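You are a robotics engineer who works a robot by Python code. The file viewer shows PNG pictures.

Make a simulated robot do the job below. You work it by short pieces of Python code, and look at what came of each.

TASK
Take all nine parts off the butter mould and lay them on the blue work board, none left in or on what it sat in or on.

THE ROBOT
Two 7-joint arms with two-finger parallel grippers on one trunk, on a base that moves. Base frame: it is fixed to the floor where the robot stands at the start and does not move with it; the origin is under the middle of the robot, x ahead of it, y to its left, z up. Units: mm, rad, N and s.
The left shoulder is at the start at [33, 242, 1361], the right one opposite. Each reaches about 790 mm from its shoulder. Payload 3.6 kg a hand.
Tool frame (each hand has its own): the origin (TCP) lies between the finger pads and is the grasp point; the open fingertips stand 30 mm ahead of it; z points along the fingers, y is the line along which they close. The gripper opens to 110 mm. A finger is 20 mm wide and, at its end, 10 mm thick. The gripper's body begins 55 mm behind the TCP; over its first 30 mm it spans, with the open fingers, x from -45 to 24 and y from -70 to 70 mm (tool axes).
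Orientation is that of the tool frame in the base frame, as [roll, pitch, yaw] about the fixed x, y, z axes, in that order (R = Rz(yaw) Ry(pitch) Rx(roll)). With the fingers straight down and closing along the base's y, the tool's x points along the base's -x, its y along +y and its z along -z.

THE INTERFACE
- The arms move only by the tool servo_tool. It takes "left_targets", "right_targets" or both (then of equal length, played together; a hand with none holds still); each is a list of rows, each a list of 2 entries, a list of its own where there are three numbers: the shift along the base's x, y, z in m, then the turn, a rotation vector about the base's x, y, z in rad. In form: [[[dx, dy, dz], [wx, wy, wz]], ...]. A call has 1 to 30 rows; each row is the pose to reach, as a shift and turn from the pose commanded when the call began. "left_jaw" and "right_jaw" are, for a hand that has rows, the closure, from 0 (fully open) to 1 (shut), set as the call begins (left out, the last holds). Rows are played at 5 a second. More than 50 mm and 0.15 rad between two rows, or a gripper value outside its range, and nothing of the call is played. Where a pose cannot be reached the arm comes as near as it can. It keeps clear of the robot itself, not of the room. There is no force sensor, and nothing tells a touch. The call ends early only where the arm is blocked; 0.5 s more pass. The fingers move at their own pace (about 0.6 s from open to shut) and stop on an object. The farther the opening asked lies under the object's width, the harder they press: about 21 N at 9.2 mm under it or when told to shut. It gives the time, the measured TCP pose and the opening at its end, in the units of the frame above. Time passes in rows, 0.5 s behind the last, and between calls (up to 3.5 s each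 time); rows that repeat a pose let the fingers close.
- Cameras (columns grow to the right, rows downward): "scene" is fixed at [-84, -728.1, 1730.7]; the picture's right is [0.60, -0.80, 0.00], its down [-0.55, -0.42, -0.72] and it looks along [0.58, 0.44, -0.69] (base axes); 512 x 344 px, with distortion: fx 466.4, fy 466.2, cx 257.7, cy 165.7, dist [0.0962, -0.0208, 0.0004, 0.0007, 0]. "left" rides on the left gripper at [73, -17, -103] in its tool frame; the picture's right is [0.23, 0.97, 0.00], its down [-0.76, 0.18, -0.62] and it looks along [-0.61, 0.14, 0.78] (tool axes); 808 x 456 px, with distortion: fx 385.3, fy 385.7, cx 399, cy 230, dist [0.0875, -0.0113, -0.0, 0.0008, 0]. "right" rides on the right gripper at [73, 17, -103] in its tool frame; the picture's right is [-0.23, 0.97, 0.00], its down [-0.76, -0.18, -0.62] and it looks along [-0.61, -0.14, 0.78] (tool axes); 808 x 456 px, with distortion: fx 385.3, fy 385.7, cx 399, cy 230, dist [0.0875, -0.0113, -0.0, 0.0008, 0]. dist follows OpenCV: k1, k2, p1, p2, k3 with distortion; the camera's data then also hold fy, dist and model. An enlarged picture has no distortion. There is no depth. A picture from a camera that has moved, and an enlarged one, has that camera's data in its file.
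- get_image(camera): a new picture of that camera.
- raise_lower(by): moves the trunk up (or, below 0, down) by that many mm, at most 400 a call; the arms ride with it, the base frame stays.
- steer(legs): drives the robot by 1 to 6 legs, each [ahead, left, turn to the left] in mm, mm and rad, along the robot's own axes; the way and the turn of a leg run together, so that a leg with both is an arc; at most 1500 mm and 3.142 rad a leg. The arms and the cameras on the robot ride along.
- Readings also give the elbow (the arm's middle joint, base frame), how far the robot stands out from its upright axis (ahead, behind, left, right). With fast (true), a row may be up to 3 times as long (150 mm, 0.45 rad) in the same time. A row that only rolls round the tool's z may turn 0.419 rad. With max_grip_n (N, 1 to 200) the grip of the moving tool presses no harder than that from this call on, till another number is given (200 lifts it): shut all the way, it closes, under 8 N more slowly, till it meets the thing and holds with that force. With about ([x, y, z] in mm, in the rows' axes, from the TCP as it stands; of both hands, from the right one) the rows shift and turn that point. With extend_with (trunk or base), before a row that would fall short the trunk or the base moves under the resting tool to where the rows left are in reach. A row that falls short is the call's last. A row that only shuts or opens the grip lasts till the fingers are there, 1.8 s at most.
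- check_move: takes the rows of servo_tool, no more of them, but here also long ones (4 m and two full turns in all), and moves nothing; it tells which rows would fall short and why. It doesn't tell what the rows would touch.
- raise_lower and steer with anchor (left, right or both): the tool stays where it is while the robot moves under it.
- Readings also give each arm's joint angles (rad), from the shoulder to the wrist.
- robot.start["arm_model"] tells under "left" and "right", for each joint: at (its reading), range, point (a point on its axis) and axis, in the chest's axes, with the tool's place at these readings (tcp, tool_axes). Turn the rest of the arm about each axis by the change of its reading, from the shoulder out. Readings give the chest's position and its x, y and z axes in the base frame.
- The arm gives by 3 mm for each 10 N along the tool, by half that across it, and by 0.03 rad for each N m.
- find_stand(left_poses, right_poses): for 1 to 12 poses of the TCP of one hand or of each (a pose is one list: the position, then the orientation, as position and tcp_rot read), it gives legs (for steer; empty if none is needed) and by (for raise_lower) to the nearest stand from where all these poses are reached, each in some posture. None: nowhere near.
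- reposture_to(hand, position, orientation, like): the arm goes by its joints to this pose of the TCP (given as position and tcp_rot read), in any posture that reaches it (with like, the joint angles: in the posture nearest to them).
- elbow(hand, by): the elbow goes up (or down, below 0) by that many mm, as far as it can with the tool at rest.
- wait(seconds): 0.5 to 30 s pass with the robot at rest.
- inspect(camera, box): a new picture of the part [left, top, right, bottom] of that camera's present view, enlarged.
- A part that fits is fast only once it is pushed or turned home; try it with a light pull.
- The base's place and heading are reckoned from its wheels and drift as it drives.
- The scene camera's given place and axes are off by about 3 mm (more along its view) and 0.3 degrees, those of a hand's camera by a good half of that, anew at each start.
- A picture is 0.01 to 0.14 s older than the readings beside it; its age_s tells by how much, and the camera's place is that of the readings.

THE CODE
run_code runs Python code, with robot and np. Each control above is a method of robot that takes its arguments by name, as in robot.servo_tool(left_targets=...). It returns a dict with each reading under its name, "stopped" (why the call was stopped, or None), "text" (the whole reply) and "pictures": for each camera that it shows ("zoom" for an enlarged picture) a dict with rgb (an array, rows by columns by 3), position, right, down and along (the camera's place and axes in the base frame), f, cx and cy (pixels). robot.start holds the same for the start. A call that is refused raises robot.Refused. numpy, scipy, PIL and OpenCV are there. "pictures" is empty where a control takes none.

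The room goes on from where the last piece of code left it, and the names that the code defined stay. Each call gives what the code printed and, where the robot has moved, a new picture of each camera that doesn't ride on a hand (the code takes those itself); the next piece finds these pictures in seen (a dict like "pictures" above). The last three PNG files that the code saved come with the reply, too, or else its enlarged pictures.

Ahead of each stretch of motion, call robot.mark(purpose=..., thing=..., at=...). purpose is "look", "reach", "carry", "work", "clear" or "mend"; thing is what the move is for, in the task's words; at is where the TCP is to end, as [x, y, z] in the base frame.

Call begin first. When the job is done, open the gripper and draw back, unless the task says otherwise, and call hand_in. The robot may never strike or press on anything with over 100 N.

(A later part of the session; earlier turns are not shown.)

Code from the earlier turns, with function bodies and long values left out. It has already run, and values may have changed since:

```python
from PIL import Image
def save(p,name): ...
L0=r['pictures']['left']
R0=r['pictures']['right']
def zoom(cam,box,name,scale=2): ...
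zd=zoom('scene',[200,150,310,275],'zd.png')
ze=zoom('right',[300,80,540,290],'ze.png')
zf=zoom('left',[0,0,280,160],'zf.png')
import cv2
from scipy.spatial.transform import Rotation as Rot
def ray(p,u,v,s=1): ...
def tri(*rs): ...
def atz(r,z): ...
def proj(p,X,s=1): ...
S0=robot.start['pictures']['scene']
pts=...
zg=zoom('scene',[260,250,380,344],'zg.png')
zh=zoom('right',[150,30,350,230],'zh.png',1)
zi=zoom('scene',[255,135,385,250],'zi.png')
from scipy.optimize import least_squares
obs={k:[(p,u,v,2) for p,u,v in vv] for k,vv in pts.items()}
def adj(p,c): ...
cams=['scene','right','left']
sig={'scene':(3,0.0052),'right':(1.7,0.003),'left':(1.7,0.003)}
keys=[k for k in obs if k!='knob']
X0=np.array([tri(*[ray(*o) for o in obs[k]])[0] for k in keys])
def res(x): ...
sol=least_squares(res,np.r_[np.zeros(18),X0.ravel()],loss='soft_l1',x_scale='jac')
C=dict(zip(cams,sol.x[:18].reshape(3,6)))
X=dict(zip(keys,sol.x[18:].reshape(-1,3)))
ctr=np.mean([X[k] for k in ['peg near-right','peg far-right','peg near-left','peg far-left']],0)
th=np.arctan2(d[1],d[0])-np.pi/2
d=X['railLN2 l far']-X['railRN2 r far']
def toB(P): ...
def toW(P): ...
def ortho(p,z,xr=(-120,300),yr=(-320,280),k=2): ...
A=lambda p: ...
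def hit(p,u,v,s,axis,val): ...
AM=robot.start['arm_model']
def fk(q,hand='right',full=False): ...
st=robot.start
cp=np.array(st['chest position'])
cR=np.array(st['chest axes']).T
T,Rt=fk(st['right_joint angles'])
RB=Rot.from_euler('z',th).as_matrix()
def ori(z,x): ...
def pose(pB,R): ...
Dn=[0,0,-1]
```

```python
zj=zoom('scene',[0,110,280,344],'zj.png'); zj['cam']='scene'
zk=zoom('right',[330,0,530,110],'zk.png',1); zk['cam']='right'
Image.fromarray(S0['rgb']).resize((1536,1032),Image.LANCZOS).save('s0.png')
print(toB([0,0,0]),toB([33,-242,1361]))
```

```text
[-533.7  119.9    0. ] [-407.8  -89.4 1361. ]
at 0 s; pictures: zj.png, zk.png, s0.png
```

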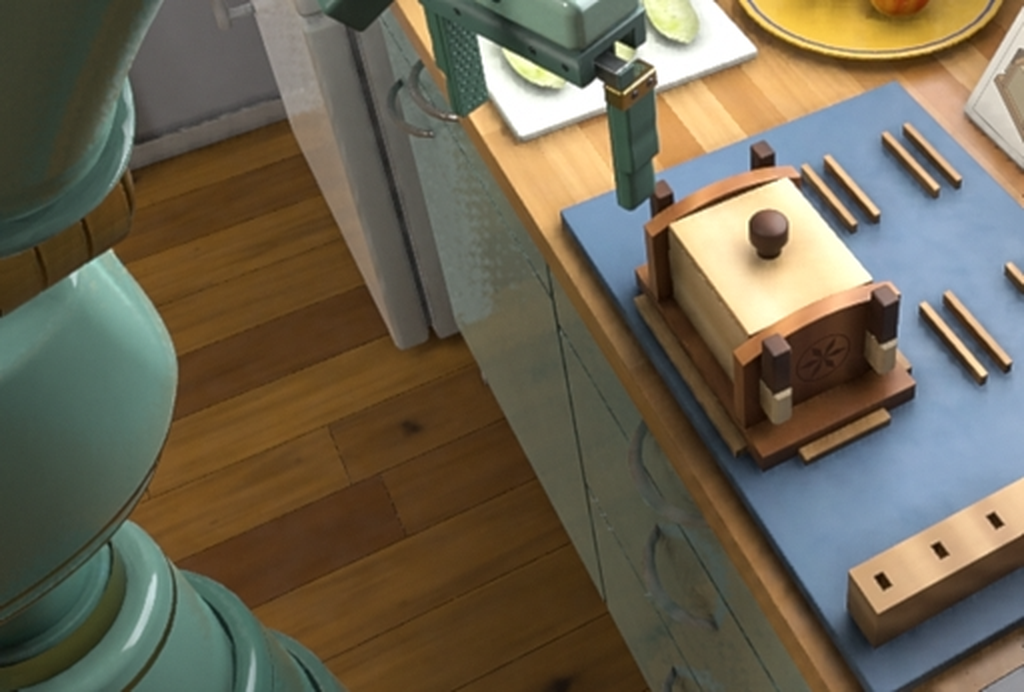

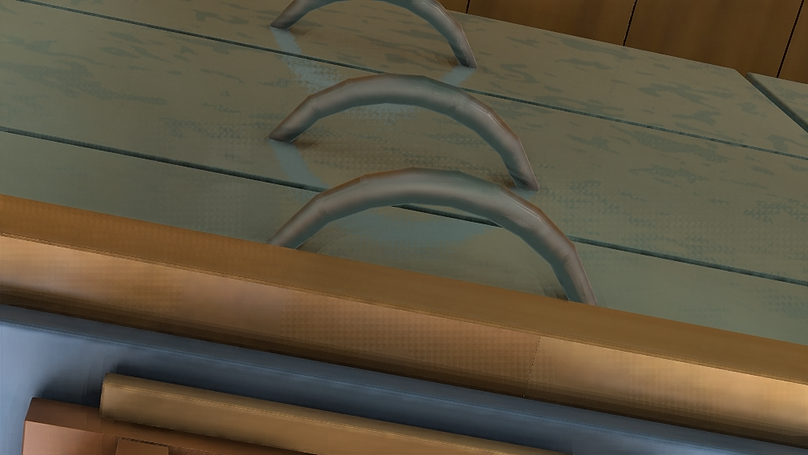

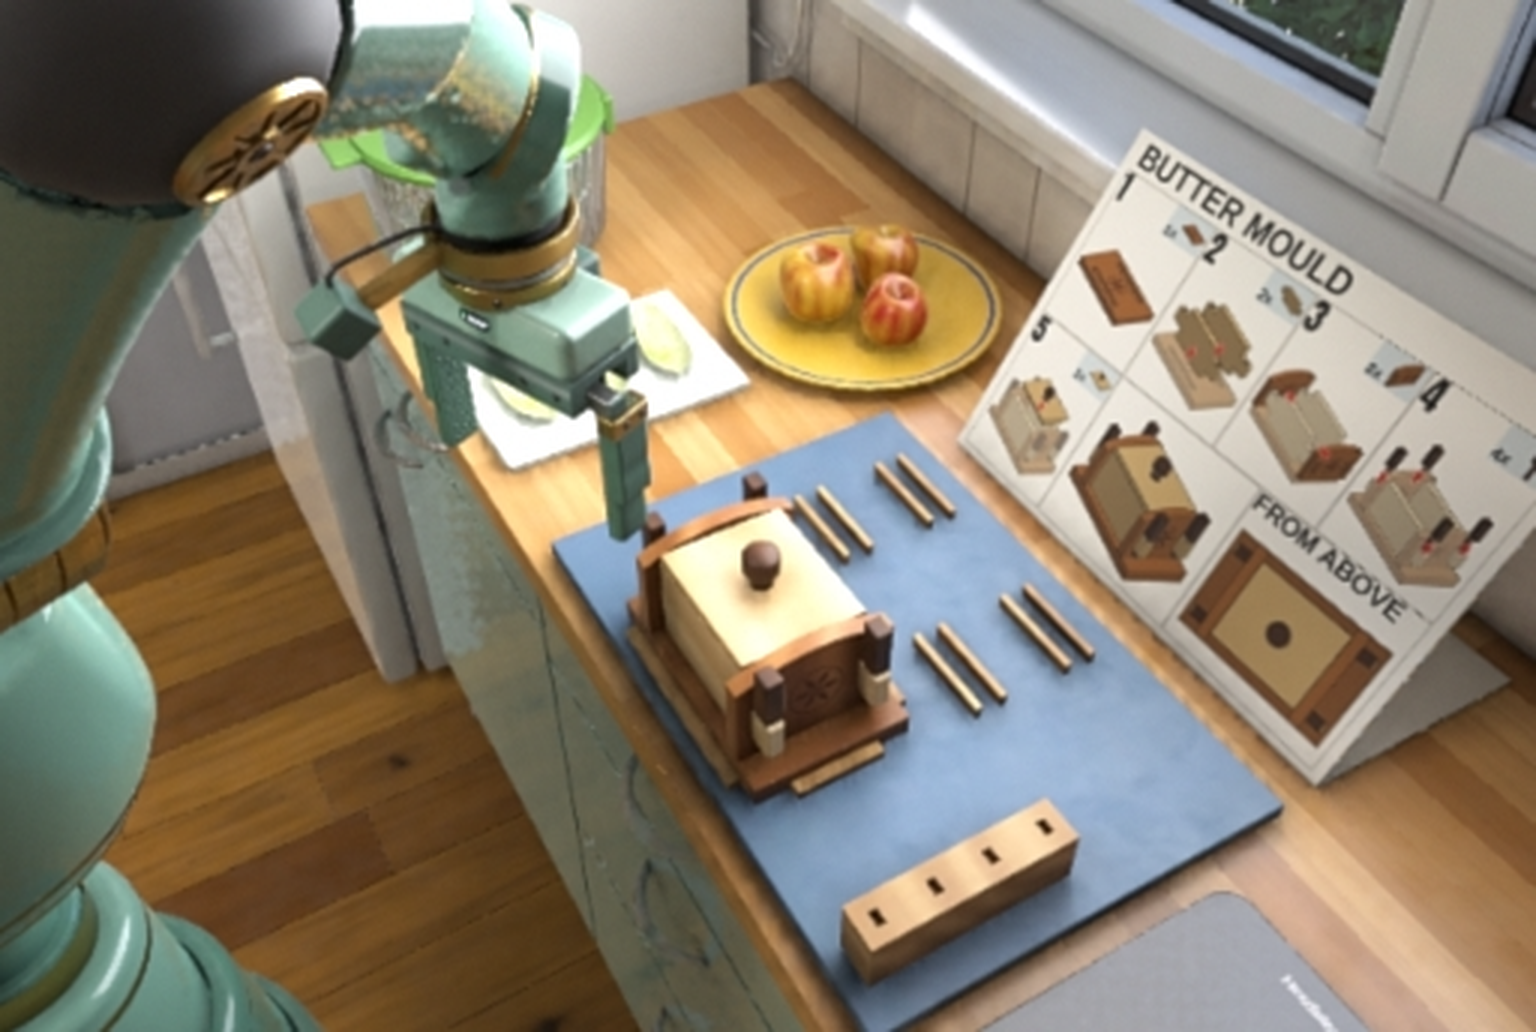

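```python
zl=zoom('scene',[0,230,170,344],'zl.png'); zl['cam']='scene'
im=np.array(Image.open('zl.png'))
a=np.linspace(0,2*np.pi,200)
for rr,zz,col in((270,0,(255,0,0)),(270,250,(255,255,0)),(200,300,(0,0,255)),(100,450,(255,255,255))):
    uv=proj(A(zl),np.c_[rr*np.cos(a),rr*np.sin(a),a*0+zz],2)
    cv2.polylines(im,[uv.astype(np.int32)],False,col,1)
Image.fromarray(im).save('zl2.png')
print('counter edge',hit(zj,465,118,2,2,918),hit(zj,812,690,2,2,918))
print(tri(ray(A(zj),646,521,2),ray(A(zk),272,138,1))[0])
print('floor',hit(zj,400,348,2,2,0),hit(zj,484,380,2,0,-85),hit(zj,606,603,2,0,-85))
```

```text
counter edge [-106.   361.7  918. ] [-110.  -245.4  918. ]
[ 310.8 -310.6  843.8]
floor [-147.1  948.9    0. ] [-85.  661.9 197.3] [-85.  252.5 228.7]
at 0 s; pictures: zl.png, zl2.png
```

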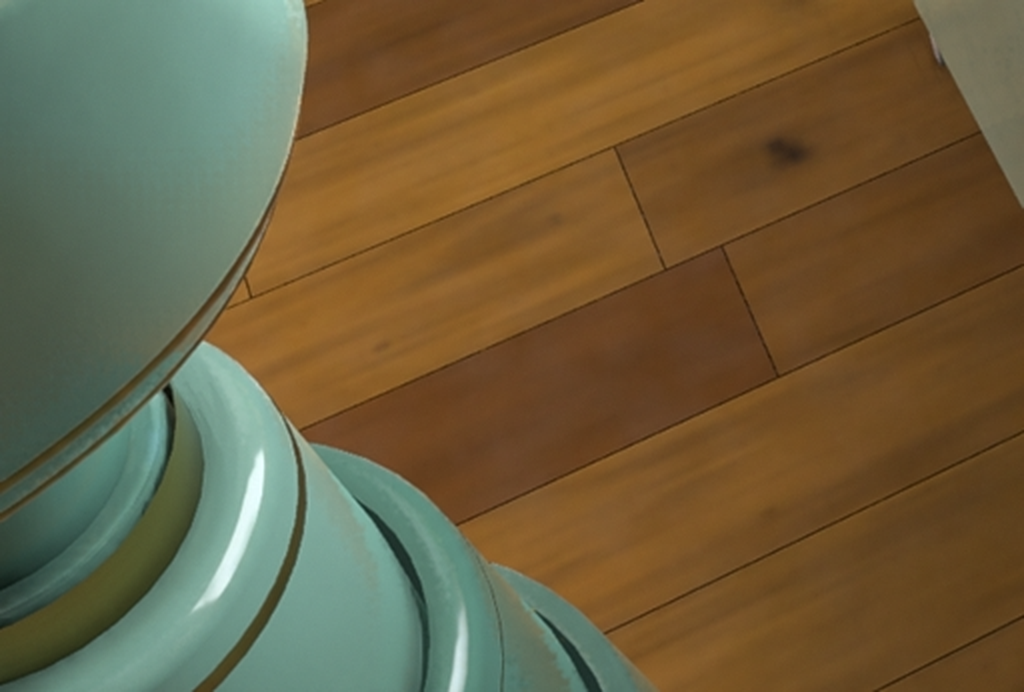

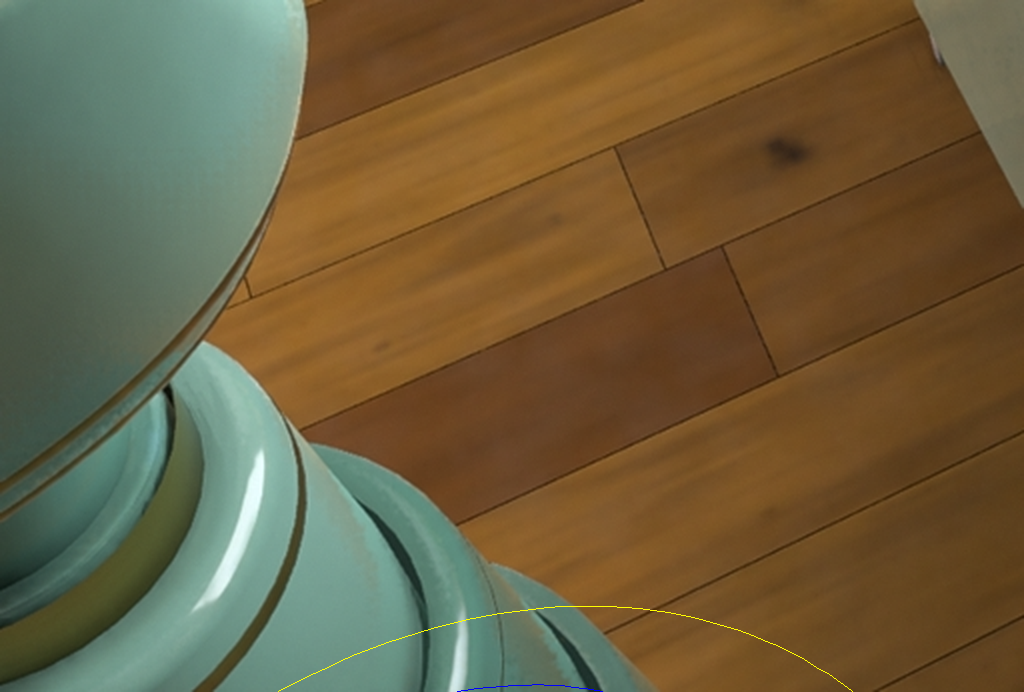

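```python
from scipy.spatial.transform import Slerp
lo=np.array([r[0] for r in AM['right']['range']]);hi=np.array([r[1] for r in AM['right']['range']])
def ik(q,T,R,it=30,null=0.05):
    q=np.array(q,float)
    for i in range(it):
        t,r,P,Ax=fk(q,full=True)
        e=np.r_[(T-t)/300,Rot.from_matrix(R@r.T).as_rotvec()]
        J=np.vstack([np.cross(Ax,t-P).T/300,Ax.T])
        Ji=J.T@np.linalg.inv(J@J.T+1e-4*np.eye(6))
        u=(q-(lo+hi)/2)/((hi-lo)/2)
        g=-u**5*null if i<it-8 else 0*u
        dq=Ji@e+(np.eye(7)-Ji@J)@g
        q=np.clip(q+dq*min(1,0.3/max(1e-9,abs(dq).max())),lo,hi)
    t,r=fk(q);return q,np.linalg.norm(T-t)+300*np.linalg.norm(Rot.from_matrix(R@r.T).as_rotvec())
def track(q,seq,shift,dz=0,verbose=True):
    t,r=fk(q);out=[]
    for nm,pB,R in seq:
        T=cR.T@(toW(np.array(pB,float)-shift)-cp-[0,0,dz]);Rc=cR.T@R
        sl=Slerp([0,1],Rot.from_matrix([r,Rc]));n=8;em=0
        for s in np.linspace(0,1,n+1)[1:]:
            q,e=ik(q,t+(T-t)*s,sl(s).as_matrix(),it=16);em=max(em,e)
        t,r=T,Rc
        el=toB(cR@fk(q,full=True)[2][3]+cp+[0,0,dz])+shift
        if verbose:print(f'{nm:10s}',np.round(q,1),'err %.0f'%em,'elbow',el.round())
        out.append(q)
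    return out
s2=np.sqrt(.5);shift=np.array([80,45,0.])
q0=np.array(st['right_joint angles'])
for sg in (1,-1):
    print('camera toward y sign',sg)
    seq=[('lid',[0,0,1070],ori(Dn,[-1,0,0])),('lidpl',[170,-210,990],ori(Dn,[-1,0,0])),
     ('pegR',[42,-105,1040],ori([0,1,-1],[0,sg,0])),('layR',[-70,-140,960],ori([1,0,-1],[-sg*-1*-1,0,0])),
     ('pegR',[-42,-105,1040],ori([0,1,-1],[0,sg,0])),('layR',[-70,-180,960],ori([1,0,-1],[-sg*-1*-1,0,0]))]
    track(q0,seq,shift)
```

```text
camera toward y sign 1
lid        [-0.9  2.3  0.3  2.1  1.8 -0.9  1.6] err 0 elbow [ -72. -191. 1466.]
lidpl      [-1.2  2.2  0.2  1.   2.8 -0.9  0.2] err 138 elbow [ -57. -194. 1408.]
pegR       [-1.   1.6  0.4  1.6  2.9 -1.   1.6] err 118 elbow [-175. -317. 1350.]
layR       [-0.9  0.6  0.2  2.3  0.1 -0.9  1.3] err 0 elbow [-425. -295. 1201.]
pegR       [-0.7  0.9  0.6  1.9  2.2 -1.5  2.2] err 0 elbow [-320. -314. 1203.]
layR       [-0.8  0.2  0.5  2.2  0.6 -0.8  0.4] err 0 elbow [-488. -207. 1147.]
camera toward y sign -1
lid        [-0.9  2.3  0.3  2.1  1.8 -0.9  1.6] err 0 elbow [ -72. -191. 1466.]
lidpl      [-1.2  2.2  0.2  1.   2.8 -0.9  0.2] err 138 elbow [ -57. -194. 1408.]
pegR       [-0.9  1.6  0.3  1.6  2.9 -0.9 -1.6] err 55 elbow [-173. -316. 1352.]
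layR       [-0.9  0.7  0.2  2.3  0.1 -0.9 -1.8] err 0 elbow [-418. -300. 1206.]
pegR       [-0.7  0.9  0.6  1.9  2.2 -1.5 -0.9] err 0 elbow [-320. -314. 1203.]
layR       [-0.9  0.3  0.5  2.2  0.5 -0.8 -2.6] err 0 elbow [-481. -230. 1162.]
at 0 s; pictures: none, as the robot has not moved
```

```python
rng=np.random.default_rng(0)
def sols(pB,R,shift,dz=0,n=60):
    T=cR.T@(toW(np.array(pB,float)-shift)-cp-[0,0,dz]);Rc=cR.T@R;S=[]
    for i in range(n):
        q,e=ik(lo+(hi-lo)*rng.random(7),T,Rc,it=40,null=0.0)
        if e<1:
            el=toB(cR@fk(q,full=True)[2][3]+cp+[0,0,dz])+shift;S.append((np.sign(q[5]),el[2],el,q))
    S.sort(key=lambda s:(s[0],s[1]))
    for s in S[::max(1,len(S)//12)]:print(s[2].round(),np.round(s[3],1))
for nm,p,R in [('lidpl',[170,-210,990],ori(Dn,[-1,0,0])),('farleft',[202,100,1010],ori(Dn,[0,-1,0])),('pegL',[42,105,1040],ori([0,-1,-1],[0,-1,0]))]:
    print(nm);sols(p,R,shift)
def curpose(r,hand='right'):
    return np.array(r[hand+'_position']),Rot.from_euler('xyz',r[hand+'_tcp_rot']).as_matrix()
def chk(seq,shift,r0):
    p0,R0_=curpose(r0)
    rows=[[list((toW(np.array(p,float)-shift)-p0)/1000),list(Rot.from_matrix(R@R0_.T).as_rotvec())] for nm,p,R in seq]
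    try: print(robot.check_move(right_targets=rows)['text'])
    except Exception as e: print('refused',e)
chk([('lid',[0,0,1070],ori(Dn,[-1,0,0])),('lid',[0,0,1130],ori(Dn,[-1,0,0])),('lidpl',[170,-210,1090],ori(Dn,[-1,0,0])),('lidpl',[170,-210,990],ori(Dn,[-1,0,0]))],shift,st)
```

```text
lidpl
[ -96.  -97. 1158.] [ 0.7  0.4  0.7  1.   0.6 -2.2  0.3]
[ -87.  -78. 1164.] [ 0.8  0.3  0.9  1.   0.4 -2.1  0.2]
[-116. -170. 1168.] [ 0.6  0.7  0.2  1.   1.2 -2.1  0.6]
[-118. -216. 1205.] [ 0.6  0.9 -0.3  1.   1.5 -1.9  0.7]
[-117. -223. 1215.] [ 0.6  1.  -0.4  1.   1.6 -1.8  0.7]
[ -99. -242. 1283.] [ 1.   1.1 -1.3  1.   1.9 -1.4  0.6]
[ -82. -233. 1321.] [ 1.4  1.1 -2.   1.   2.2 -1.2  0.5]
[ -64. -213. 1350.] [ 1.7  1.  -2.5  1.   2.5 -1.   0.4]
[ -86.  -75. 1165.] [0.8 0.3 0.9 1.  2.  2.1 1.9]
[-116. -170. 1168.] [0.6 0.7 0.2 1.  2.9 2.1 2.3]
[ -73.  -53. 1179.] [0.9 0.3 1.1 1.  1.8 2.  1.8]
[-119. -215. 1203.] [ 0.6  0.9 -0.2  1.  -2.9  1.9  2.6]
[ -24.  -24. 1288.] [1.4 0.2 1.9 1.  1.2 1.4 1.9]
[ -66. -215. 1348.] [ 1.7  1.  -2.5  1.  -1.2  1.   3. ]
farleft
[ -69.   -0. 1190.] [ 0.9  0.2 -0.2  0.8  1.  -2.1 -0.5]
[ -87.   87. 1210.] [ 1.  -0.1  0.8  0.8 -0.1 -2.  -0.9]
[ -51.  -40. 1216.] [ 1.   0.4 -0.7  0.8  1.4 -1.9 -0.4]
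[ -87.   95. 1218.] [ 1.1 -0.2  0.9  0.8 -0.2 -1.9 -1. ]
[ -47.  -46. 1223.] [ 1.   0.4 -0.8  0.8  1.5 -1.9 -0.4]
[ -82.  117. 1253.] [ 1.2 -0.3  1.3  0.8 -0.7 -1.7 -1.2]
[ -69.  121. 1300.] [ 1.4 -0.2  1.9  0.8 -1.3 -1.4 -1.3]
[ -84.   54. 1192.] [ 0.9 -0.   0.4  0.8  2.1  2.1  1. ]
[ -47.  -46. 1224.] [ 1.   0.4 -0.8  0.8 -2.9  1.9  1.6]
[ -42.  -52. 1235.] [ 1.1  0.5 -1.   0.8 -2.7  1.8  1.6]
[ -38.  -56. 1243.] [ 1.1  0.5 -1.1  0.8 -2.6  1.8  1.7]
[ -57.  110. 1329.] [ 1.6 -0.2  2.2  0.8  0.8  1.3  1.1]
[ -45.   90. 1351.] [ 1.7 -0.1  2.6  0.8  0.5  1.1  1.2]
pegL
[ -31.  -26. 1262.] [ 1.3  0.4 -1.7  1.4  2.5 -2.9  1.1]
[ -31.  -26. 1262.] [ 1.3  0.4 -1.7  1.4  2.5 -2.9  1.1]
[ -31.  -26. 1262.] [ 1.3  0.4 -1.7  1.4  2.5 -2.9  1.1]
[ -31.  -26. 1262.] [ 1.3  0.4 -1.7  1.4  2.5 -2.9  1.1]
[ -31.  -26. 1262.] [ 1.3  0.4 -1.7  1.4  2.5 -2.9  1.1]
[ -23.   28. 1361.] [ 1.7  0.2 -2.4  1.4  2.4 -2.   0.5]
[ -32.   57. 1387.] [ 1.8  0.1 -2.6  1.4  2.5 -1.8  0.4]
[ -32.   57. 1387.] [ 1.8  0.1 -2.6  1.4  2.5 -1.8  0.4]
[-215.  118. 1118.] [ 0.5 -0.3  0.1  1.4  0.7  2.9  0.3]
[-215.  119. 1119.] [ 0.5 -0.3  0.1  1.4  0.7  2.8  0.4]
[-221.  130. 1124.] [ 0.5 -0.4  0.1  1.4  0.8  2.7  0.5]
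[ -25.  -19. 1287.] [ 1.4  0.4 -1.8  1.4 -2.9  2.6  2. ]
[ -25.  -19. 1287.] [ 1.4  0.4 -1.8  1.4 -2.9  2.6  2. ]
[ -25.  -19. 1287.] [ 1.4  0.4 -1.8  1.4 -2.9  2.6  2. ]
[ -25.  -19. 1287.] [ 1.4  0.4 -1.8  1.4 -2.9  2.6  2. ]
[ -20.   -4. 1318.] [ 1.5  0.4 -2.   1.4 -2.5  2.3  2.2]
[ -32.   57. 1387.] [ 1.8  0.1 -2.6  1.4 -1.8  1.8  2.4]
right hand would fall short: row 4 (row 4: joint 1, 5 at its end (1 is at the shoulder); short by 40.0 mm and 0.0 rad; another posture of the arm reaches the last pose; with extend_with the robot looks for a place from which the rows are in reach)
at 0 s; pictures: scene
```

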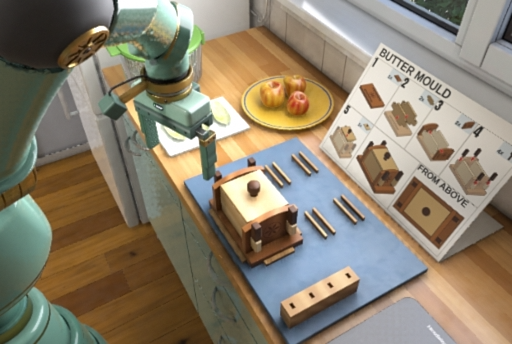

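```python
def sn(a):return np.sin(np.radians(a))
def cs(a):return np.cos(np.radians(a))
def pegori(side,al,camup):
    # side=-1 right end, +1 left end; tool leans from outside by al degrees
    z=np.array([0,-side*sn(al),-cs(al)]);up=np.array([0,-side*cs(al),sn(al)])
    return ori(z,up*camup)
def layori(al,camup,yaw=0):
    b=90-al;f=np.array([cs(yaw),sn(yaw),0])
    z=f*sn(b)+[0,0,-cs(b)];low=-f*cs(b)+[0,0,-sn(b)]
    return ori(z,low*camup)
def fullseq(aR=45,aL=40,cR_=-1,cL=1,yl=20):
    F=ori(Dn,[-1,0,0]);Y=ori(Dn,[0,-1,0])
    return [('lid',[0,0,1070],F),('lidpl',[170,-210,990],F),
     ('pegR',[42,-105,1040],pegori(-1,aR,cR_)),('up',[42,-105,1100],pegori(-1,aR,cR_)),('layR',[-75,-140,960],layori(aR,cR_)),
     ('pegR',[-42,-105,1040],pegori(-1,aR,cR_)),('layR',[-75,-180,960],layori(aR,cR_)),
     ('over',[-40,0,1120],Y),
     ('pegL',[42,105,1040],pegori(1,aL,cL)),('up',[42,105,1100],pegori(1,aL,cL)),('layL',[-75,165,960],layori(aL,cL,yl)),
     ('pegL',[-42,105,1040],pegori(1,aL,cL)),('layL',[-75,130,960],layori(aL,cL,yl)),
     ('endL',[0,67,1030],F),('slot',[202,-75,1010],Y),('endR',[0,-67,1030],F),('slot',[122,-75,1010],Y),
     ('side',[42,0,1015],Y),('slot',[202,100,1080],Y),('slot',[202,100,1010],Y)]
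qg=np.array([0.3,1.0,-0.4,1.8,1.5,-1.3,1.0])
for sh in ([80,45,0],[85,90,0]):
    print(sh);_=track(qg,fullseq(),np.array(sh,float))
```

```text
[80, 45, 0]
lid        [ 0.6  1.2 -0.8  2.1  1.9 -2.   1.9] err 0 elbow [-127. -260. 1255.]
lidpl      [ 0.7  1.  -0.7  1.   1.7 -1.7  0.7] err 0 elbow [-112. -235. 1239.]
pegR       [-0.4  1.3  0.1  1.6  2.5 -1.2 -1.2] err 0 elbow [-210. -325. 1288.]
up         [-0.4  1.2  0.4  1.7  2.4 -1.5 -0.8] err 0 elbow [-235. -321. 1248.]
layR       [-0.9  0.4  0.3  2.3  0.3 -0.8 -2.3] err 0 elbow [-470. -244. 1167.]
pegR       [-0.6  0.8  0.6  1.9  2.2 -1.7 -0.8] err 0 elbow [-326. -294. 1173.]
layR       [-0.9  0.3  0.5  2.2  0.6 -0.8 -2.7] err 0 elbow [-490. -214. 1155.]
over       [ 0.8 -0.4  0.9  2.4  0.1 -2.9 -1.2] err 186 elbow [-166.  136. 1163.]
pegL       [ 0.5 -0.4  0.2  1.4 -0.1 -2.7 -0.4] err 166 elbow [-223.  129. 1123.]
up         [ 0.6 -0.4  0.2  1.5 -0.1 -2.8 -0.4] err 49 elbow [-206.  136. 1136.]
layL       [-0.4  0.  -0.4  2.1 -0.2 -1.1  0.8] err 63 elbow [-418.  -87. 1065.]
pegL       [ 0.3 -0.4  0.   1.7  0.  -2.9 -0.3] err 58 elbow [-288.  106. 1089.]
layL       [-0.5  0.1 -0.3  2.2 -0.1 -1.   0.7] err 52 elbow [-436. -103. 1073.]
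endL       [ 0.4 -0.4  0.5  2.   0.7 -2.9  1. ] err 38 elbow [-251.  108. 1099.]
slot       [ 0.8  0.4  0.2  1.   1.  -2.2 -0.7] err 0 elbow [ -85.  -81. 1167.]
endR       [ 0.6 -0.4  1.   2.1  0.4 -2.7  0.3] err 0 elbow [-205.  111. 1118.]
slot       [ 0.7 -0.   0.7  1.5  0.6 -2.5 -0.9] err 0 elbow [-140.   19. 1119.]
side       [ 0.6 -0.4  0.8  1.9  0.3 -2.5 -1.1] err 0 elbow [-209.  116. 1120.]
slot       [ 1.1 -0.2  0.7  1.   0.1 -2.3 -0.8] err 0 elbow [ -84.   97. 1224.]
slot       [ 1.  -0.1  0.6  0.8  0.2 -2.  -0.8] err 0 elbow [ -86.   71. 1199.]
[85, 90, 0]
lid        [ 0.5  1.3 -0.7  2.1  1.8 -1.8  1.7] err 0 elbow [-149. -247. 1282.]
lidpl      [ 0.6  1.1 -0.6  0.9  1.7 -1.7  0.6] err 0 elbow [-113. -197. 1240.]
pegR       [-0.4  1.1  0.3  1.5  2.4 -1.5 -1.1] err 0 elbow [-237. -275. 1241.]
up         [-0.4  1.1  0.5  1.6  2.4 -1.8 -0.8] err 0 elbow [-246. -271. 1228.]
layR       [-0.9  0.2  0.5  2.2  0.6 -0.8 -2.7] err 0 elbow [-492. -158. 1152.]
pegR       [-0.6  0.8  0.7  1.8  2.3 -1.8 -0.9] err 0 elbow [-331. -255. 1182.]
layR       [-0.8  0.2  0.7  2.1  0.8 -0.8 -3. ] err 0 elbow [-492. -159. 1152.]
over       [ 0.9 -0.4  1.   2.4  0.1 -2.9 -1.4] err 111 elbow [-151.  183. 1173.]
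pegL       [ 0.5 -0.4  0.2  1.6 -0.2 -2.6 -0.6] err 112 elbow [-230.  163. 1110.]
up         [ 0.6 -0.4  0.2  1.7 -0.2 -2.7 -0.7] err 23 elbow [-213.  174. 1125.]
layL       [-0.5 -0.  -0.2  2.2 -0.1 -1.   0.5] err 43 elbow [-456.  -41. 1081.]
pegL       [ 0.2 -0.4  0.   1.9  0.  -2.8 -0.4] err 15 elbow [-299.  143. 1083.]
layL       [-0.6 -0.  -0.1  2.3  0.  -0.9  0.4] err 24 elbow [-469.  -52. 1090.]
endL       [ 0.4 -0.4  0.6  2.1  0.6 -2.9  0.9] err 31 elbow [-241.  152. 1100.]
slot       [ 0.7  0.4  0.3  1.   0.9 -2.2 -0.8] err 0 elbow [ -84.  -48. 1165.]
endR       [ 0.7 -0.3  1.1  2.1  0.3 -2.6  0.1] err 0 elbow [-174.  144. 1126.]
slot       [ 0.7  0.   0.9  1.5  0.5 -2.5 -1.1] err 0 elbow [-125.   57. 1125.]
side       [ 0.7 -0.4  0.9  1.9  0.2 -2.5 -1.3] err 0 elbow [-187.  158. 1127.]
slot       [ 1.1 -0.2  0.9  1.1 -0.  -2.3 -1. ] err 0 elbow [ -80.  144. 1224.]
slot       [ 1.  -0.1  0.8  1.   0.  -2.1 -1. ] err 0 elbow [ -87.  121. 1195.]
at 0 s; pictures: none, as the robot has not moved
```

```python
def swivel(P):
    S,E,W=P[1],P[3],P[5];n=(W-S)/np.linalg.norm(W-S);e=(E-S)-n*((E-S)@n)
    dn=np.array([0,0,-1.]);dn=dn-n*(dn@n);dn/=np.linalg.norm(dn);o=np.cross(dn,n)
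    return np.arctan2(e@o,e@dn)
def iksw(q,T,R,sw,it=25):
    q=np.array(q,float)
    for i in range(it):
        t,r,P,Ax=fk(q,full=True);s0=swivel(P)
        e=np.r_[(T-t)/300,Rot.from_matrix(R@r.T).as_rotvec(),(sw-s0+np.pi)%(2*np.pi)-np.pi]
        if np.abs(e).max()<2e-3:break
        js=np.zeros(7)
        for j in range(4):
            P2=P.copy();P2[j+1:]+=1e-4*np.cross(Ax[j],P[j+1:]-P[j]);js[j]=(swivel(P2)-s0)/1e-4
        J=np.vstack([np.cross(Ax,t-P).T/300,Ax.T,js])
        dq=np.linalg.solve(J.T@J+1e-5*np.eye(7),J.T@e);q=q+dq*min(1,0.4/abs(dq).max())
    return q,np.abs(e).max()
print(np.degrees(swivel(fk(q0,full=True)[2])),np.degrees(swivel(fk(qg,full=True)[2])))
def ranges(seq,shift,dz=0):
    for nm,pB,R in seq:
        T=cR.T@(toW(np.array(pB,float)-shift)-cp-[0,0,dz]);Rc=cR.T@R;ok=[];best=None
        q=np.array([0.5,0.8,-0.5,1.5,1.5,-1.5,0.5])
        for sw in (70,80,90,100,110,120,130,60,50,40,30):
            if sw==60:q=q70
            q,e=iksw(q,T,Rc,np.radians(sw),40)
            if sw==70:q70=q.copy()
            qq=q.copy();qq[4:]=(qq[4:]+np.pi)%(2*np.pi)-np.pi
            m=min((qq-lo).min(),(hi-qq).min())
            if e<0.01 and m>0.12 and qq[5]<0:ok.append(sw)
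            if sw==90:best=qq
        print(f'{nm:7s}',sorted(ok),np.round(best,1))
for sh in ([85,45,0],[85,100,0]):
    print(sh);ranges(fullseq(45,38),np.array(sh,float))
```

```text
137.4306627641933 67.01540678818071
[85, 45, 0]
lid     [50, 60, 70, 80, 90, 100, 110] [ 1.1  1.3 -1.3  2.1  1.8 -1.7  1.8]
lidpl   [30, 40, 50, 60, 70, 80, 90, 100, 110, 120, 130] [ 0.9  1.1 -1.1  1.   1.9 -1.5  0.7]
pegR    [30, 40, 50, 60, 70, 80, 90, 100, 110] [-0.4  1.3  0.2  1.6  2.4 -1.3 -1.1]
up      [30, 40, 50, 60, 70, 80, 90] [-0.7  1.3  0.5  1.7  2.5 -1.3 -1. ]
layR    [50, 60, 70, 80, 90, 100, 130] [-1.   0.7  0.2  2.3 -0.  -0.9 -1.7]
pegR    [30, 40, 50, 60, 70, 80, 90] [-0.9  1.1  0.6  1.9  2.3 -1.2 -1.1]
layR    [60, 70, 80] [-1.   0.6  0.4  2.2  0.1 -0.7 -2. ]
over    [60, 70, 80, 90, 100] [ 1.3  1.3 -1.4  2.3  2.  -1.8  0.4]
pegL    [90, 100, 110, 120, 130] [ 1.3  0.5 -1.7  1.5  2.3 -2.6  0.9]
up      [100, 110, 120, 130] [ 1.4  0.5 -1.6  1.6  2.7 -2.9  1.2]
layL    [30, 40, 50, 60, 70, 80, 90, 100] [ 1.   0.6 -2.1  2.1  0.4 -2.   2.7]
pegL    [] [ 1.3  0.5 -1.7  1.8 -2.9  2.6  2.2]
layL    [30, 40, 50, 60, 70, 80, 90, 100] [ 0.9  0.7 -2.1  2.2  0.3 -1.9  2.6]
endL    [40, 50, 60, 70, 80, 90, 100, 110, 120] [ 1.2  1.  -1.5  2.   1.7 -1.7  1.9]
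slot    [30, 40, 50, 60, 70, 80, 90, 100, 110, 120, 130] [ 1.2  0.9 -1.4  1.   1.9 -1.6 -0.6]
endR    [40, 50, 60, 70, 80, 90, 100, 110] [ 0.4  1.3 -0.7  2.1  1.7 -1.6  1.6]
slot    [30, 40, 50, 60, 70, 80, 90, 100, 110, 120] [ 1.   1.2 -1.2  1.5  1.8 -1.6 -0.3]
side    [40, 50, 60, 70, 80, 90, 100, 110, 120] [ 1.   1.1 -1.3  1.9  1.7 -1.6  0.1]
slot    [30, 40, 50, 60, 70, 80, 90, 100, 110, 120, 130] [ 1.4  0.6 -1.5  1.   2.  -1.7 -0.2]
slot    [30, 40, 50, 60, 70, 80, 90, 100, 110, 120, 130] [ 1.3  0.6 -1.5  0.9  1.9 -1.6 -0.4]
[85, 100, 0]
lid     [50, 60, 70, 80, 90, 100] [ 0.6  1.4 -0.9  2.1  1.8 -1.7  1.6]
lidpl   [30, 40, 50, 60, 70, 80, 90, 100, 110, 120, 130] [ 0.8  1.2 -1.   0.9  1.9 -1.5  0.5]
pegR    [30, 40, 50, 60, 70, 80, 90, 100] [-0.5  1.2  0.3  1.5  2.5 -1.4 -1.2]
up      [30, 40, 50, 60, 70, 80, 90] [-0.8  1.3  0.7  1.6  2.6 -1.5 -1.1]
layR    [60, 70, 80] [-1.1  0.6  0.4  2.2  0.2 -0.6 -2.1]
pegR    [30, 40, 50, 60, 70, 80, 90] [-1.   1.   0.7  1.8  2.4 -1.4 -1.2]
layR    [30, 80] [-1.1  0.5  0.5  2.1  0.5 -0.5 -2.4]
over    [60, 70, 80, 90] [ 0.4  1.5 -0.5  2.3  2.  -1.8  0.2]
pegL    [] [ 1.3  0.7 -1.6  1.6 -3.   2.6  1.9]
up      [100, 110, 120, 130] [ 1.4  0.7 -1.6  1.7  2.6 -2.9  1.2]
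layL    [30, 40, 50, 60, 70, 80, 90, 100] [ 0.9  0.8 -2.   2.2  0.2 -1.8  2.5]
pegL    [] [ 1.2  0.7 -1.7  1.9 -3.   2.7  2.2]
layL    [30, 40, 50, 60, 70, 80, 90, 100, 110] [ 0.7  1.  -1.8  2.3  0.  -1.7  2.4]
endL    [40, 50, 60, 70, 80, 90, 100, 110] [ 1.   1.2 -1.4  2.1  1.7 -1.7  1.8]
slot    [30, 40, 50, 60, 70, 80, 90, 100, 110, 120, 130] [ 1.1  1.  -1.3  1.   1.9 -1.6 -0.7]
endR    [40, 50, 60, 70, 80, 90, 100, 110, 120, 130] [-0.3  1.4 -0.   2.1  1.7 -1.6  1.4]
slot    [30, 40, 50, 60, 70, 80, 90, 100, 110, 120] [ 0.8  1.2 -1.   1.5  1.8 -1.6 -0.5]
side    [40, 50, 60, 70, 80, 90, 100, 110] [ 0.7  1.3 -1.   1.9  1.7 -1.6 -0.1]
slot    [30, 40, 50, 60, 70, 80, 90, 100, 110, 120, 130] [ 1.4  0.8 -1.5  1.1  2.  -1.7 -0.3]
slot    [30, 40, 50, 60, 70, 80, 90, 100, 110, 120, 130] [ 1.3  0.7 -1.5  1.   1.9 -1.6 -0.4]
at 0 s; pictures: none, as the robot has not moved
```

```python
def pegseq(aR,aL,yl,yr=0):
    return [('pegR',[42,-95,1040],pegori(-1,aR,1)),('up',[42,-95,1095],pegori(-1,aR,1)),('layR',[-70,-140,955],layori(aR,1,yr)),
     ('pegR',[-42,-95,1040],pegori(-1,aR,1)),('up',[-42,-95,1095],pegori(-1,aR,1)),('layR',[-70,-180,955],layori(aR,1,yr)),
     ('pegL',[42,95,1040],pegori(1,aL,1)),('up',[42,95,1095],pegori(1,aL,1)),('layL',[-65,165,950],layori(aL,1,yl)),
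     ('pegL',[-42,95,1040],pegori(1,aL,1)),('up',[-42,95,1095],pegori(1,aL,1)),('layL',[-65,130,950],layori(aL,1,yl))]
for sh,aR,aL,yl in (([75,45,0],45,15,20),([75,20,0],35,20,10)):
    print(sh,aR,aL);ranges(pegseq(aR,aL,yl),np.array(sh,float))
```

```text
[75, 45, 0] 45 15
pegR    [30, 40, 50, 60, 70, 80, 90, 100, 110] [-0.3  1.3  0.   1.6  2.4 -1.2  2. ]
up      [30, 40, 50, 60, 70, 80, 90, 100] [-0.5  1.3  0.3  1.7  2.5 -1.3  2.1]
layR    [30, 40, 50, 60, 70, 80, 90, 100, 110, 120, 130] [-0.9  0.8  0.2  2.2  0.  -0.9  1.5]
pegR    [30, 40, 50, 60, 70, 80, 90] [-0.9  1.1  0.5  1.9  2.3 -1.2  2.1]
up      [40, 50, 60, 70, 80] [-1.1  1.2  0.8  2.   2.4 -1.2  2.2]
layR    [30, 40, 50, 60, 70, 80, 90] [-1.   0.7  0.3  2.2  0.1 -0.7  1.2]
pegL    [60, 70, 80, 90, 100, 110, 120, 130] [ 1.3  0.7 -1.6  1.7  1.9 -2.   0.5]
up      [70, 80, 90, 100, 110, 120, 130] [ 1.4  0.8 -1.6  1.8  2.1 -2.1  0.6]
layL    [30, 40, 50, 60, 70, 80, 90] [ 0.9  0.5 -2.1  1.9  0.1 -2.1  2.9]
pegL    [70, 80, 90, 100, 110, 120] [ 1.3  0.8 -1.6  2.   1.9 -2.   0.8]
up      [80, 90, 100, 110, 120] [ 1.4  0.8 -1.6  2.1  2.1 -2.1  0.9]
layL    [30, 40, 50, 60, 70, 80, 90] [ 0.8  0.7 -2.1  1.9 -0.1 -2.   2.8]
[75, 20, 0] 35 20
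pegR    [30, 40, 50, 60, 70, 80, 90, 100, 110] [-0.1  1.3 -0.1  1.7  2.2 -1.2  2.3]
up      [40, 50, 60, 70, 80, 90, 100, 110, 120] [-0.3  1.4  0.2  1.8  2.3 -1.3  2.4]
layR    [30, 40, 50, 60, 70, 80, 90, 100, 110, 120, 130] [-0.9  0.8 -0.   2.2 -0.4 -0.9  1.8]
pegR    [30, 40, 50, 60, 70, 80, 90] [-0.8  1.2  0.5  2.1  2.  -1.1  2.4]
up      [50, 60, 70, 80] [-1.1  1.2  0.8  2.1  2.1 -1.2  2.4]
layR    [30, 40, 50, 60, 70, 80, 90, 100, 110, 120, 130] [-1.   0.6  0.2  2.2 -0.4 -0.7  1.6]
pegL    [70, 80, 90, 100, 110, 120, 130] [ 1.3  0.6 -1.6  1.6  2.  -2.1  0.6]
up      [80, 90, 100, 110, 120, 130] [ 1.4  0.7 -1.6  1.7  2.2 -2.2  0.7]
layL    [30, 40, 50, 60, 70] [ 1.   0.4 -2.2  1.8  0.6 -2.4 -3.1]
pegL    [70, 80, 90, 100, 110, 120, 130] [ 1.3  0.7 -1.7  1.9  2.  -2.1  0.9]
up      [] [ 1.4  0.7 -1.6  2.  -2.5  2.3  2.5]
layL    [30, 40, 50, 60, 70] [ 0.9  0.5 -2.2  1.9  0.5 -2.4  3.1]
at 0 s; pictures: none, as the robot has not moved
```

```python
def iksw(q,T,R,sw,it=25,hand='right'):
    q=np.array(q,float);sg=1 if hand=='right' else -1
    for i in range(it):
        t,r,P,Ax=fk(q,hand,True);s0=swivel(P)
        e=np.r_[(T-t)/300,Rot.from_matrix(R@r.T).as_rotvec(),(sg*sw-s0+np.pi)%(2*np.pi)-np.pi]
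        if np.abs(e).max()<2e-3:break
        js=np.zeros(7)
        for j in range(4):
            P2=P.copy();P2[j+1:]+=1e-4*np.cross(Ax[j],P[j+1:]-P[j]);js[j]=(swivel(P2)-s0)/1e-4
        J=np.vstack([np.cross(Ax,t-P).T/300,Ax.T,js])
        dq=np.linalg.solve(J.T@J+1e-5*np.eye(7),J.T@e);q=q+dq*min(1,0.4/abs(dq).max())
    return q,np.abs(e).max()
def ranges(seq,shift,dz=0,hand='right'):
    for nm,pB,R in seq:
        T=cR.T@(toW(np.array(pB,float)-shift)-cp-[0,0,dz]);Rc=cR.T@R;ok=[];best=None
        q=np.array([0.5,0.8,-0.5,1.5,1.5,-1.5,0.5]) if hand=='right' else np.array(st['left_joint angles'])
        for sw in ((70,80,90,100,110,120,130,60,50,40,30) if hand=='right' else (130,120,110,100,90,80,70,60,50,40,30)):
            if sw==60:q=q70
            q,e=iksw(q,T,Rc,np.radians(sw),40,hand)
            if sw==70:q70=q.copy()
            qq=q.copy();qq[4:]=(qq[4:]+np.pi)%(2*np.pi)-np.pi
            m=min((qq-lo).min(),(hi-qq).min())
            if e<0.01 and m>0.12 and qq[5]*(1 if hand=='right' else -1)<0:ok.append(sw)
            if sw==80:best=qq
        print(f'{nm:7s}',sorted(ok),np.round(best,1))
print('left swivel now',np.degrees(swivel(fk(st['left_joint angles'],'left',True)[2])))
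sh=np.array([85,-20,0.]);dz=-70
seqL=[('pegL',[42,95,1040],pegori(1,45,1)),('up',[42,95,1095],pegori(1,45,1)),('layL',[-70,175,955],layori(45,1,0)),
     ('pegL',[-42,95,1040],pegori(1,45,1)),('up',[-42,95,1095],pegori(1,45,1)),('layL',[-70,135,955],layori(45,1,0))]
ranges(seqL,sh,dz,'left')
print('right');fs=fullseq()
ranges(fs[:2]+pegseq(45,15,20)[:6]+fs[13:]+[('sideN',[-42,0,1080],ori(Dn,[0,-1,0])),('endLout',[0,115,1060],ori(Dn,[-1,0,0]))],sh,dz)
```

```text
left swivel now -113.03680676611155
pegL    [50, 60, 70, 80, 90, 100, 110, 120] [ 1.3 -0.2 -1.5  0.8 -1.5  1.3 -1.6]
up      [50, 60, 70, 80, 90, 100, 110, 120, 130] [ 1.4 -0.2 -1.5  0.9 -1.5  1.3 -1.5]
layL    [30, 40, 50, 60] [ 1.1  0.1 -1.8  1.9  2.9  1.7 -2.1]
pegL    [30, 40, 50, 60, 70, 80, 90, 100, 110, 120, 130] [ 1.3  0.1 -1.5  1.4 -1.6  1.1 -1.1]
up      [30, 40, 50, 60, 70, 80, 90, 100, 110, 120, 130] [ 1.4  0.1 -1.5  1.5 -1.6  1.2 -1.1]
layL    [30, 40, 50, 60] [ 1.1 -0.  -1.8  1.8  2.9  1.7 -2. ]
right
lid     [60, 70, 80, 90, 100, 110] [ 1.2  1.1 -1.2  2.1  2.1 -2.1  2.1]
lidpl   [30, 40, 50, 60, 70, 80, 90, 100, 110, 120] [ 0.9  1.2 -0.9  1.3  1.9 -1.8  1. ]
pegR    [40, 50, 60, 70, 80, 90, 100, 110] [-0.2  1.3  0.2  1.9  2.3 -1.3  2.4]
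up      [50, 60, 70, 80, 90] [-0.3  1.3  0.3  1.9  2.4 -1.3  2.5]
layR    [] [-0.8  0.9  0.   2.5  0.2 -1.4  1.7]
pegR    [50, 60, 70, 80, 90] [-0.8  1.1  0.6  2.2  2.2 -1.3  2.5]
up      [60, 70, 80] [-0.9  1.2  0.9  2.3  2.3 -1.3  2.6]
layR    [] [-1.   0.7  0.3  2.5  0.2 -1.1  1.4]
endL    [60, 70, 80, 90, 100, 110, 120] [ 1.2  0.8 -1.3  2.   2.  -2.   2.2]
slot    [30, 40, 50, 60, 70, 80, 90, 100, 110, 120] [ 1.2  0.9 -1.2  1.2  1.9 -1.8 -0.3]
endR    [60, 70, 80, 90, 100, 110] [ 0.8  1.2 -0.9  2.2  2.  -2.   1.9]
slot    [40, 50, 60, 70, 80, 90, 100, 110, 120] [ 1.1  1.1 -1.1  1.6  1.9 -1.9 -0.1]
side    [50, 60, 70, 80, 90, 100, 110, 120] [ 1.1  1.  -1.2  1.9  1.9 -1.9  0.3]
slot    [30, 40, 50, 60, 70, 80, 90, 100, 110, 120, 130] [ 1.5  0.5 -1.4  0.9  2.  -2.  -0.1]
slot    [30, 40, 50, 60, 70, 80, 90, 100, 110, 120, 130] [ 1.4  0.4 -1.4  0.8  1.9 -1.8 -0.2]
sideN   [70, 80, 90, 100, 110] [ 1.2  1.1 -1.2  2.3  2.2 -2.1  0.7]
endLout [60, 70, 80, 90, 100, 110, 120, 130] [ 1.3  0.7 -1.4  1.9  2.1 -2.   2.3]
at 0 s; pictures: none, as the robot has not moved
```

```python
def pegseq2(aR,aL,yl,yr=0):
    return [('pegR',[42,-95,1040],pegori(-1,aR,-1)),('up',[42,-95,1095],pegori(-1,aR,-1)),('layR',[-70,-140,955],layori(aR,-1,yr)),
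     ('pegR',[-42,-95,1040],pegori(-1,aR,-1)),('up',[-42,-95,1095],pegori(-1,aR,-1)),('layR',[-70,-180,955],layori(aR,-1,yr)),
     ('pegL',[42,95,1040],pegori(1,aL,-1)),('up',[42,95,1095],pegori(1,aL,-1)),('layL',[-65,170,950],layori(aL,-1,yl)),
     ('pegL',[-42,95,1040],pegori(1,aL,-1)),('up',[-42,95,1095],pegori(1,aL,-1)),('layL',[-65,135,950],layori(aL,-1,yl))]
for sh,aR,aL,yl in (([70,45,0],20,15,10),([70,20,0],20,10,15)):
    print(sh,aR,aL);fs=fullseq();ranges(pegseq2(aR,aL,yl)+fs[1:2]+fs[-2:],np.array(sh,float))
```

```text
[70, 45, 0] 20 15
pegR    [30, 40, 50, 60, 70, 80, 90, 100, 110] [-0.1  1.2 -0.1  1.8  1.9 -1.5 -0.5]
up      [40, 50, 60, 70, 80, 90, 100, 110, 120, 130] [-0.1  1.3  0.1  1.9  2.1 -1.6 -0.5]
layR    [30, 40, 50, 60, 70, 80, 90, 100, 110, 120, 130] [-0.9  0.4  0.1  2.  -1.1 -0.5 -1.2]
pegR    [30, 40, 50, 60, 70, 80, 90] [-0.6  1.1  0.4  2.1  1.8 -1.5 -0.5]
up      [40, 50, 60, 70, 80] [-0.8  1.2  0.7  2.2  2.  -1.6 -0.4]
layR    [70, 80, 90, 100, 110, 120, 130] [-0.9  0.3  0.3  2.  -1.3 -0.3 -1.1]
pegL    [60, 70, 80, 90, 100, 110, 120] [ 1.1  0.7 -1.4  1.7  1.9 -2.2 -2.6]
up      [70, 80, 90, 100, 110, 120] [ 1.2  0.8 -1.3  1.7  2.1 -2.3 -2.5]
layL    [30, 40, 50, 60, 70, 80, 90, 100] [ 0.8  0.5 -2.   1.8  0.3 -2.3 -0.2]
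pegL    [70, 80, 90, 100, 110, 120] [ 1.1  0.8 -1.4  2.   2.  -2.3 -2.3]
up      [70, 80, 90, 100, 110, 120] [ 1.2  0.8 -1.4  2.1  2.2 -2.4 -2.2]
layL    [30, 40, 50, 60, 70, 80, 90, 100] [ 0.7  0.6 -2.   1.9  0.1 -2.2 -0.2]
lidpl   [30, 40, 50, 60, 70, 80, 90, 100, 110, 120, 130] [ 0.8  1.1 -0.9  0.9  1.8 -1.6  0.6]
slot    [30, 40, 50, 60, 70, 80, 90, 100, 110, 120, 130] [ 1.3  0.6 -1.3  0.9  1.9 -1.8 -0.3]
slot    [30, 40, 50, 60, 70, 80, 90, 100, 110, 120, 130] [ 1.2  0.5 -1.3  0.7  1.8 -1.6 -0.4]
[70, 20, 0] 20 10
pegR    [30, 40, 50, 60, 70, 80, 90, 100, 110] [ 0.1  1.2 -0.2  1.8  1.9 -1.5 -0.5]
up      [40, 50, 60, 70, 80, 90, 100] [ 0.1  1.3 -0.1  1.9  2.  -1.6 -0.4]
layR    [30, 40, 50, 60, 70, 80, 90, 100, 110, 120, 130] [-0.8  0.5  0.   2.1 -1.  -0.7 -1.1]
pegR    [30, 40, 50, 60, 70, 80, 90, 100] [-0.5  1.2  0.3  2.1  1.8 -1.5 -0.4]
up      [40, 50, 60, 70, 80, 90] [-0.6  1.2  0.5  2.2  2.  -1.6 -0.3]
layR    [30, 40, 50, 60, 70, 80, 90, 100, 110, 120, 130] [-0.9  0.4  0.2  2.  -1.2 -0.4 -1.2]
pegL    [50, 60, 70, 80, 90, 100, 110] [ 1.2  0.7 -1.4  1.7  1.9 -2.1 -2.7]
up      [60, 70, 80, 90, 100, 110] [ 1.3  0.7 -1.3  1.7  2.1 -2.2 -2.6]
layL    [30, 40, 50, 60, 70, 80, 90, 100] [ 0.8  0.4 -2.   1.7  0.1 -2.2 -0.2]
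pegL    [60, 70, 80, 90, 100, 110, 120] [ 1.1  0.8 -1.4  2.   1.9 -2.1 -2.4]
up      [70, 80, 90, 100, 110, 120, 130] [ 1.2  0.8 -1.4  2.   2.1 -2.3 -2.3]
layL    [30, 40, 50, 60, 70, 80, 90, 100] [ 0.7  0.5 -2.   1.8 -0.  -2.2 -0.3]
lidpl   [30, 40, 50, 60, 70, 80, 90, 100, 110, 120, 130] [ 0.8  1.  -0.9  1.   1.8 -1.6  0.7]
slot    [30, 40, 50, 60, 70, 80, 90, 100, 110, 120, 130] [ 1.4  0.5 -1.4  0.8  1.9 -1.8 -0.3]
slot    [30, 40, 50, 60, 70, 80, 90, 100, 110, 120, 130] [ 1.3  0.4 -1.4  0.6  1.8 -1.6 -0.4]
at 0 s; pictures: none, as the robot has not moved
```

```python
robot.mark(purpose='reach',thing='lid of the butter mould',at=[443,-321,1060])
r=robot.steer(legs=[[90,0,0]]);print(r['text']);last=r
R1=robot.get_image(camera='right')['pictures']['right'];R1['cam']='right';save(R1,'R1.png')
L1=robot.get_image(camera='left')['pictures']['left'];L1['cam']='left';save(L1,'L1.png')
```

```text
time_s: 1.5
left_position: [503.8, -30.5, 1365.8]
left_tcp_rot: [3.142, -0.004, -3.137]
left_opening: 110.0
left_joint angles: [2.149, 0.073, -1.66, 1.351, -1.705, 2.018, -2.536]
left_elbow: [391.3, 237.4, 1520.5]
right_position: [369.8, -304.1, 1262.3]
right_tcp_rot: [3.14, -0.003, -3.137]
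right_opening: 110.0
right_joint angles: [0.01, 2.461, 0.051, 2.419, 2.566, -1.119, 0.958]
right_elbow: [158.4, -437.6, 1603.9]
trunk travel left (down, up): [-475.0, 288.0]
robot x, y, heading: [93.3, 0.8, -0.0]
stands out: [471.0, 296.0, 304.0, 513.0]
chest position: [105.7, 0.2, 1360.8]
chest axes: [[0.9993, 0.0014, -0.0384], [-0.0014, 1.0, 0.0002], [0.0384, -0.0001, 0.9993]]
at 2 s; pictures: scene, R1.png, L1.png
```

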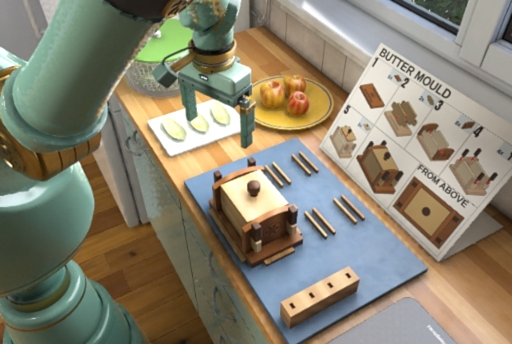

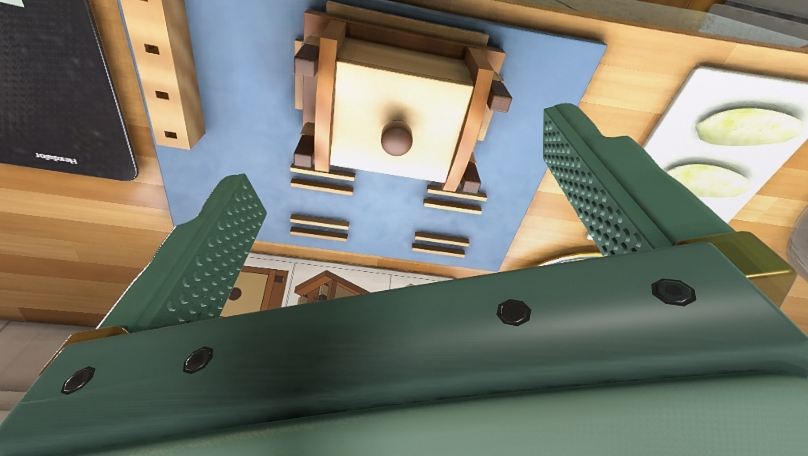

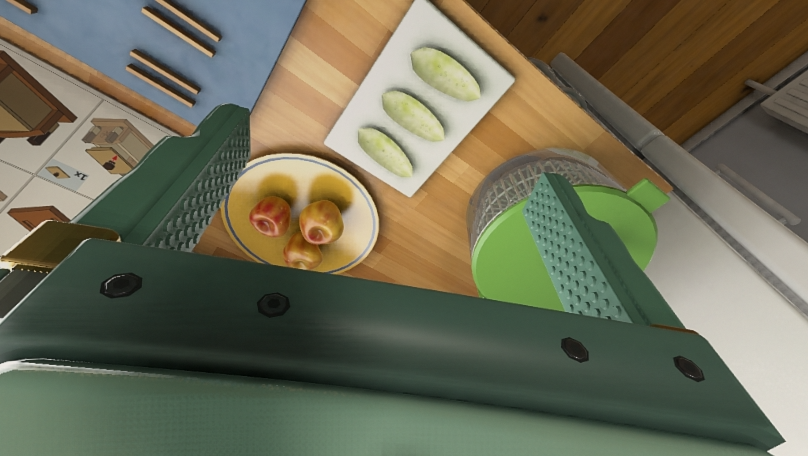

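```python
def Z(cam,box,name,scale=1):
    z=zoom(cam,box,name,scale);z['cam']=cam;return z
zm=Z('right',[280,0,530,260],'zm.png',2)
zn=Z('right',[200,80,600,260],'zn.png',2)
cp=np.array(last['chest position']);cR=np.array(last['chest axes']).T
F=ori(Dn,[-1,0,0])
T=cR.T@(toW([0,0,1150])-cp)
for sw in (60,70,80,90):
    qg,e=iksw(np.array([0.5,0.8,-0.5,1.5,1.5,-1.5,0.5]),T,cR.T@F,np.radians(sw),60)
    qa=np.array(last['right_joint angles'])
    print(sw,np.round(qg,2).tolist(),e)
    print([toB(cR@fk(qa+(qg-qa)*s)[0]+cp).round().tolist() for s in (0,.25,.5,.75,1)])
```

```text
60 [0.61, 1.0, -0.43, 2.19, 2.43, -2.69, 2.38] 4.1391977242900186e-05
[[-75.0, -14.0, 1261.0], [-68.0, -60.0, 1251.0], [-57.0, -80.0, 1217.0], [-34.0, -62.0, 1176.0], [0.0, 0.0, 1150.0]]
70 [0.77, 1.13, -0.66, 2.19, 2.25, -2.36, 2.16] 0.0014034529659126861
[[-75.0, -14.0, 1261.0], [-60.0, -62.0, 1251.0], [-47.0, -81.0, 1216.0], [-27.0, -60.0, 1175.0], [-0.0, -0.0, 1150.0]]
80 [1.07, 1.23, -1.02, 2.19, 2.16, -2.1, 2.02] 0.0016779763229042288
[[-75.0, -14.0, 1261.0], [-55.0, -69.0, 1253.0], [-42.0, -86.0, 1214.0], [-25.0, -59.0, 1172.0], [0.0, -0.0, 1150.0]]
90 [1.52, 1.28, -1.55, 2.19, 2.11, -1.86, 1.91] 0.0003312529243039011
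[[-75.0, -14.0, 1261.0], [-52.0, -80.0, 1254.0], [-42.0, -89.0, 1207.0], [-28.0, -49.0, 1164.0], [-0.0, 0.0, 1150.0]]
at 2 s; pictures: zm.png, zn.png
```

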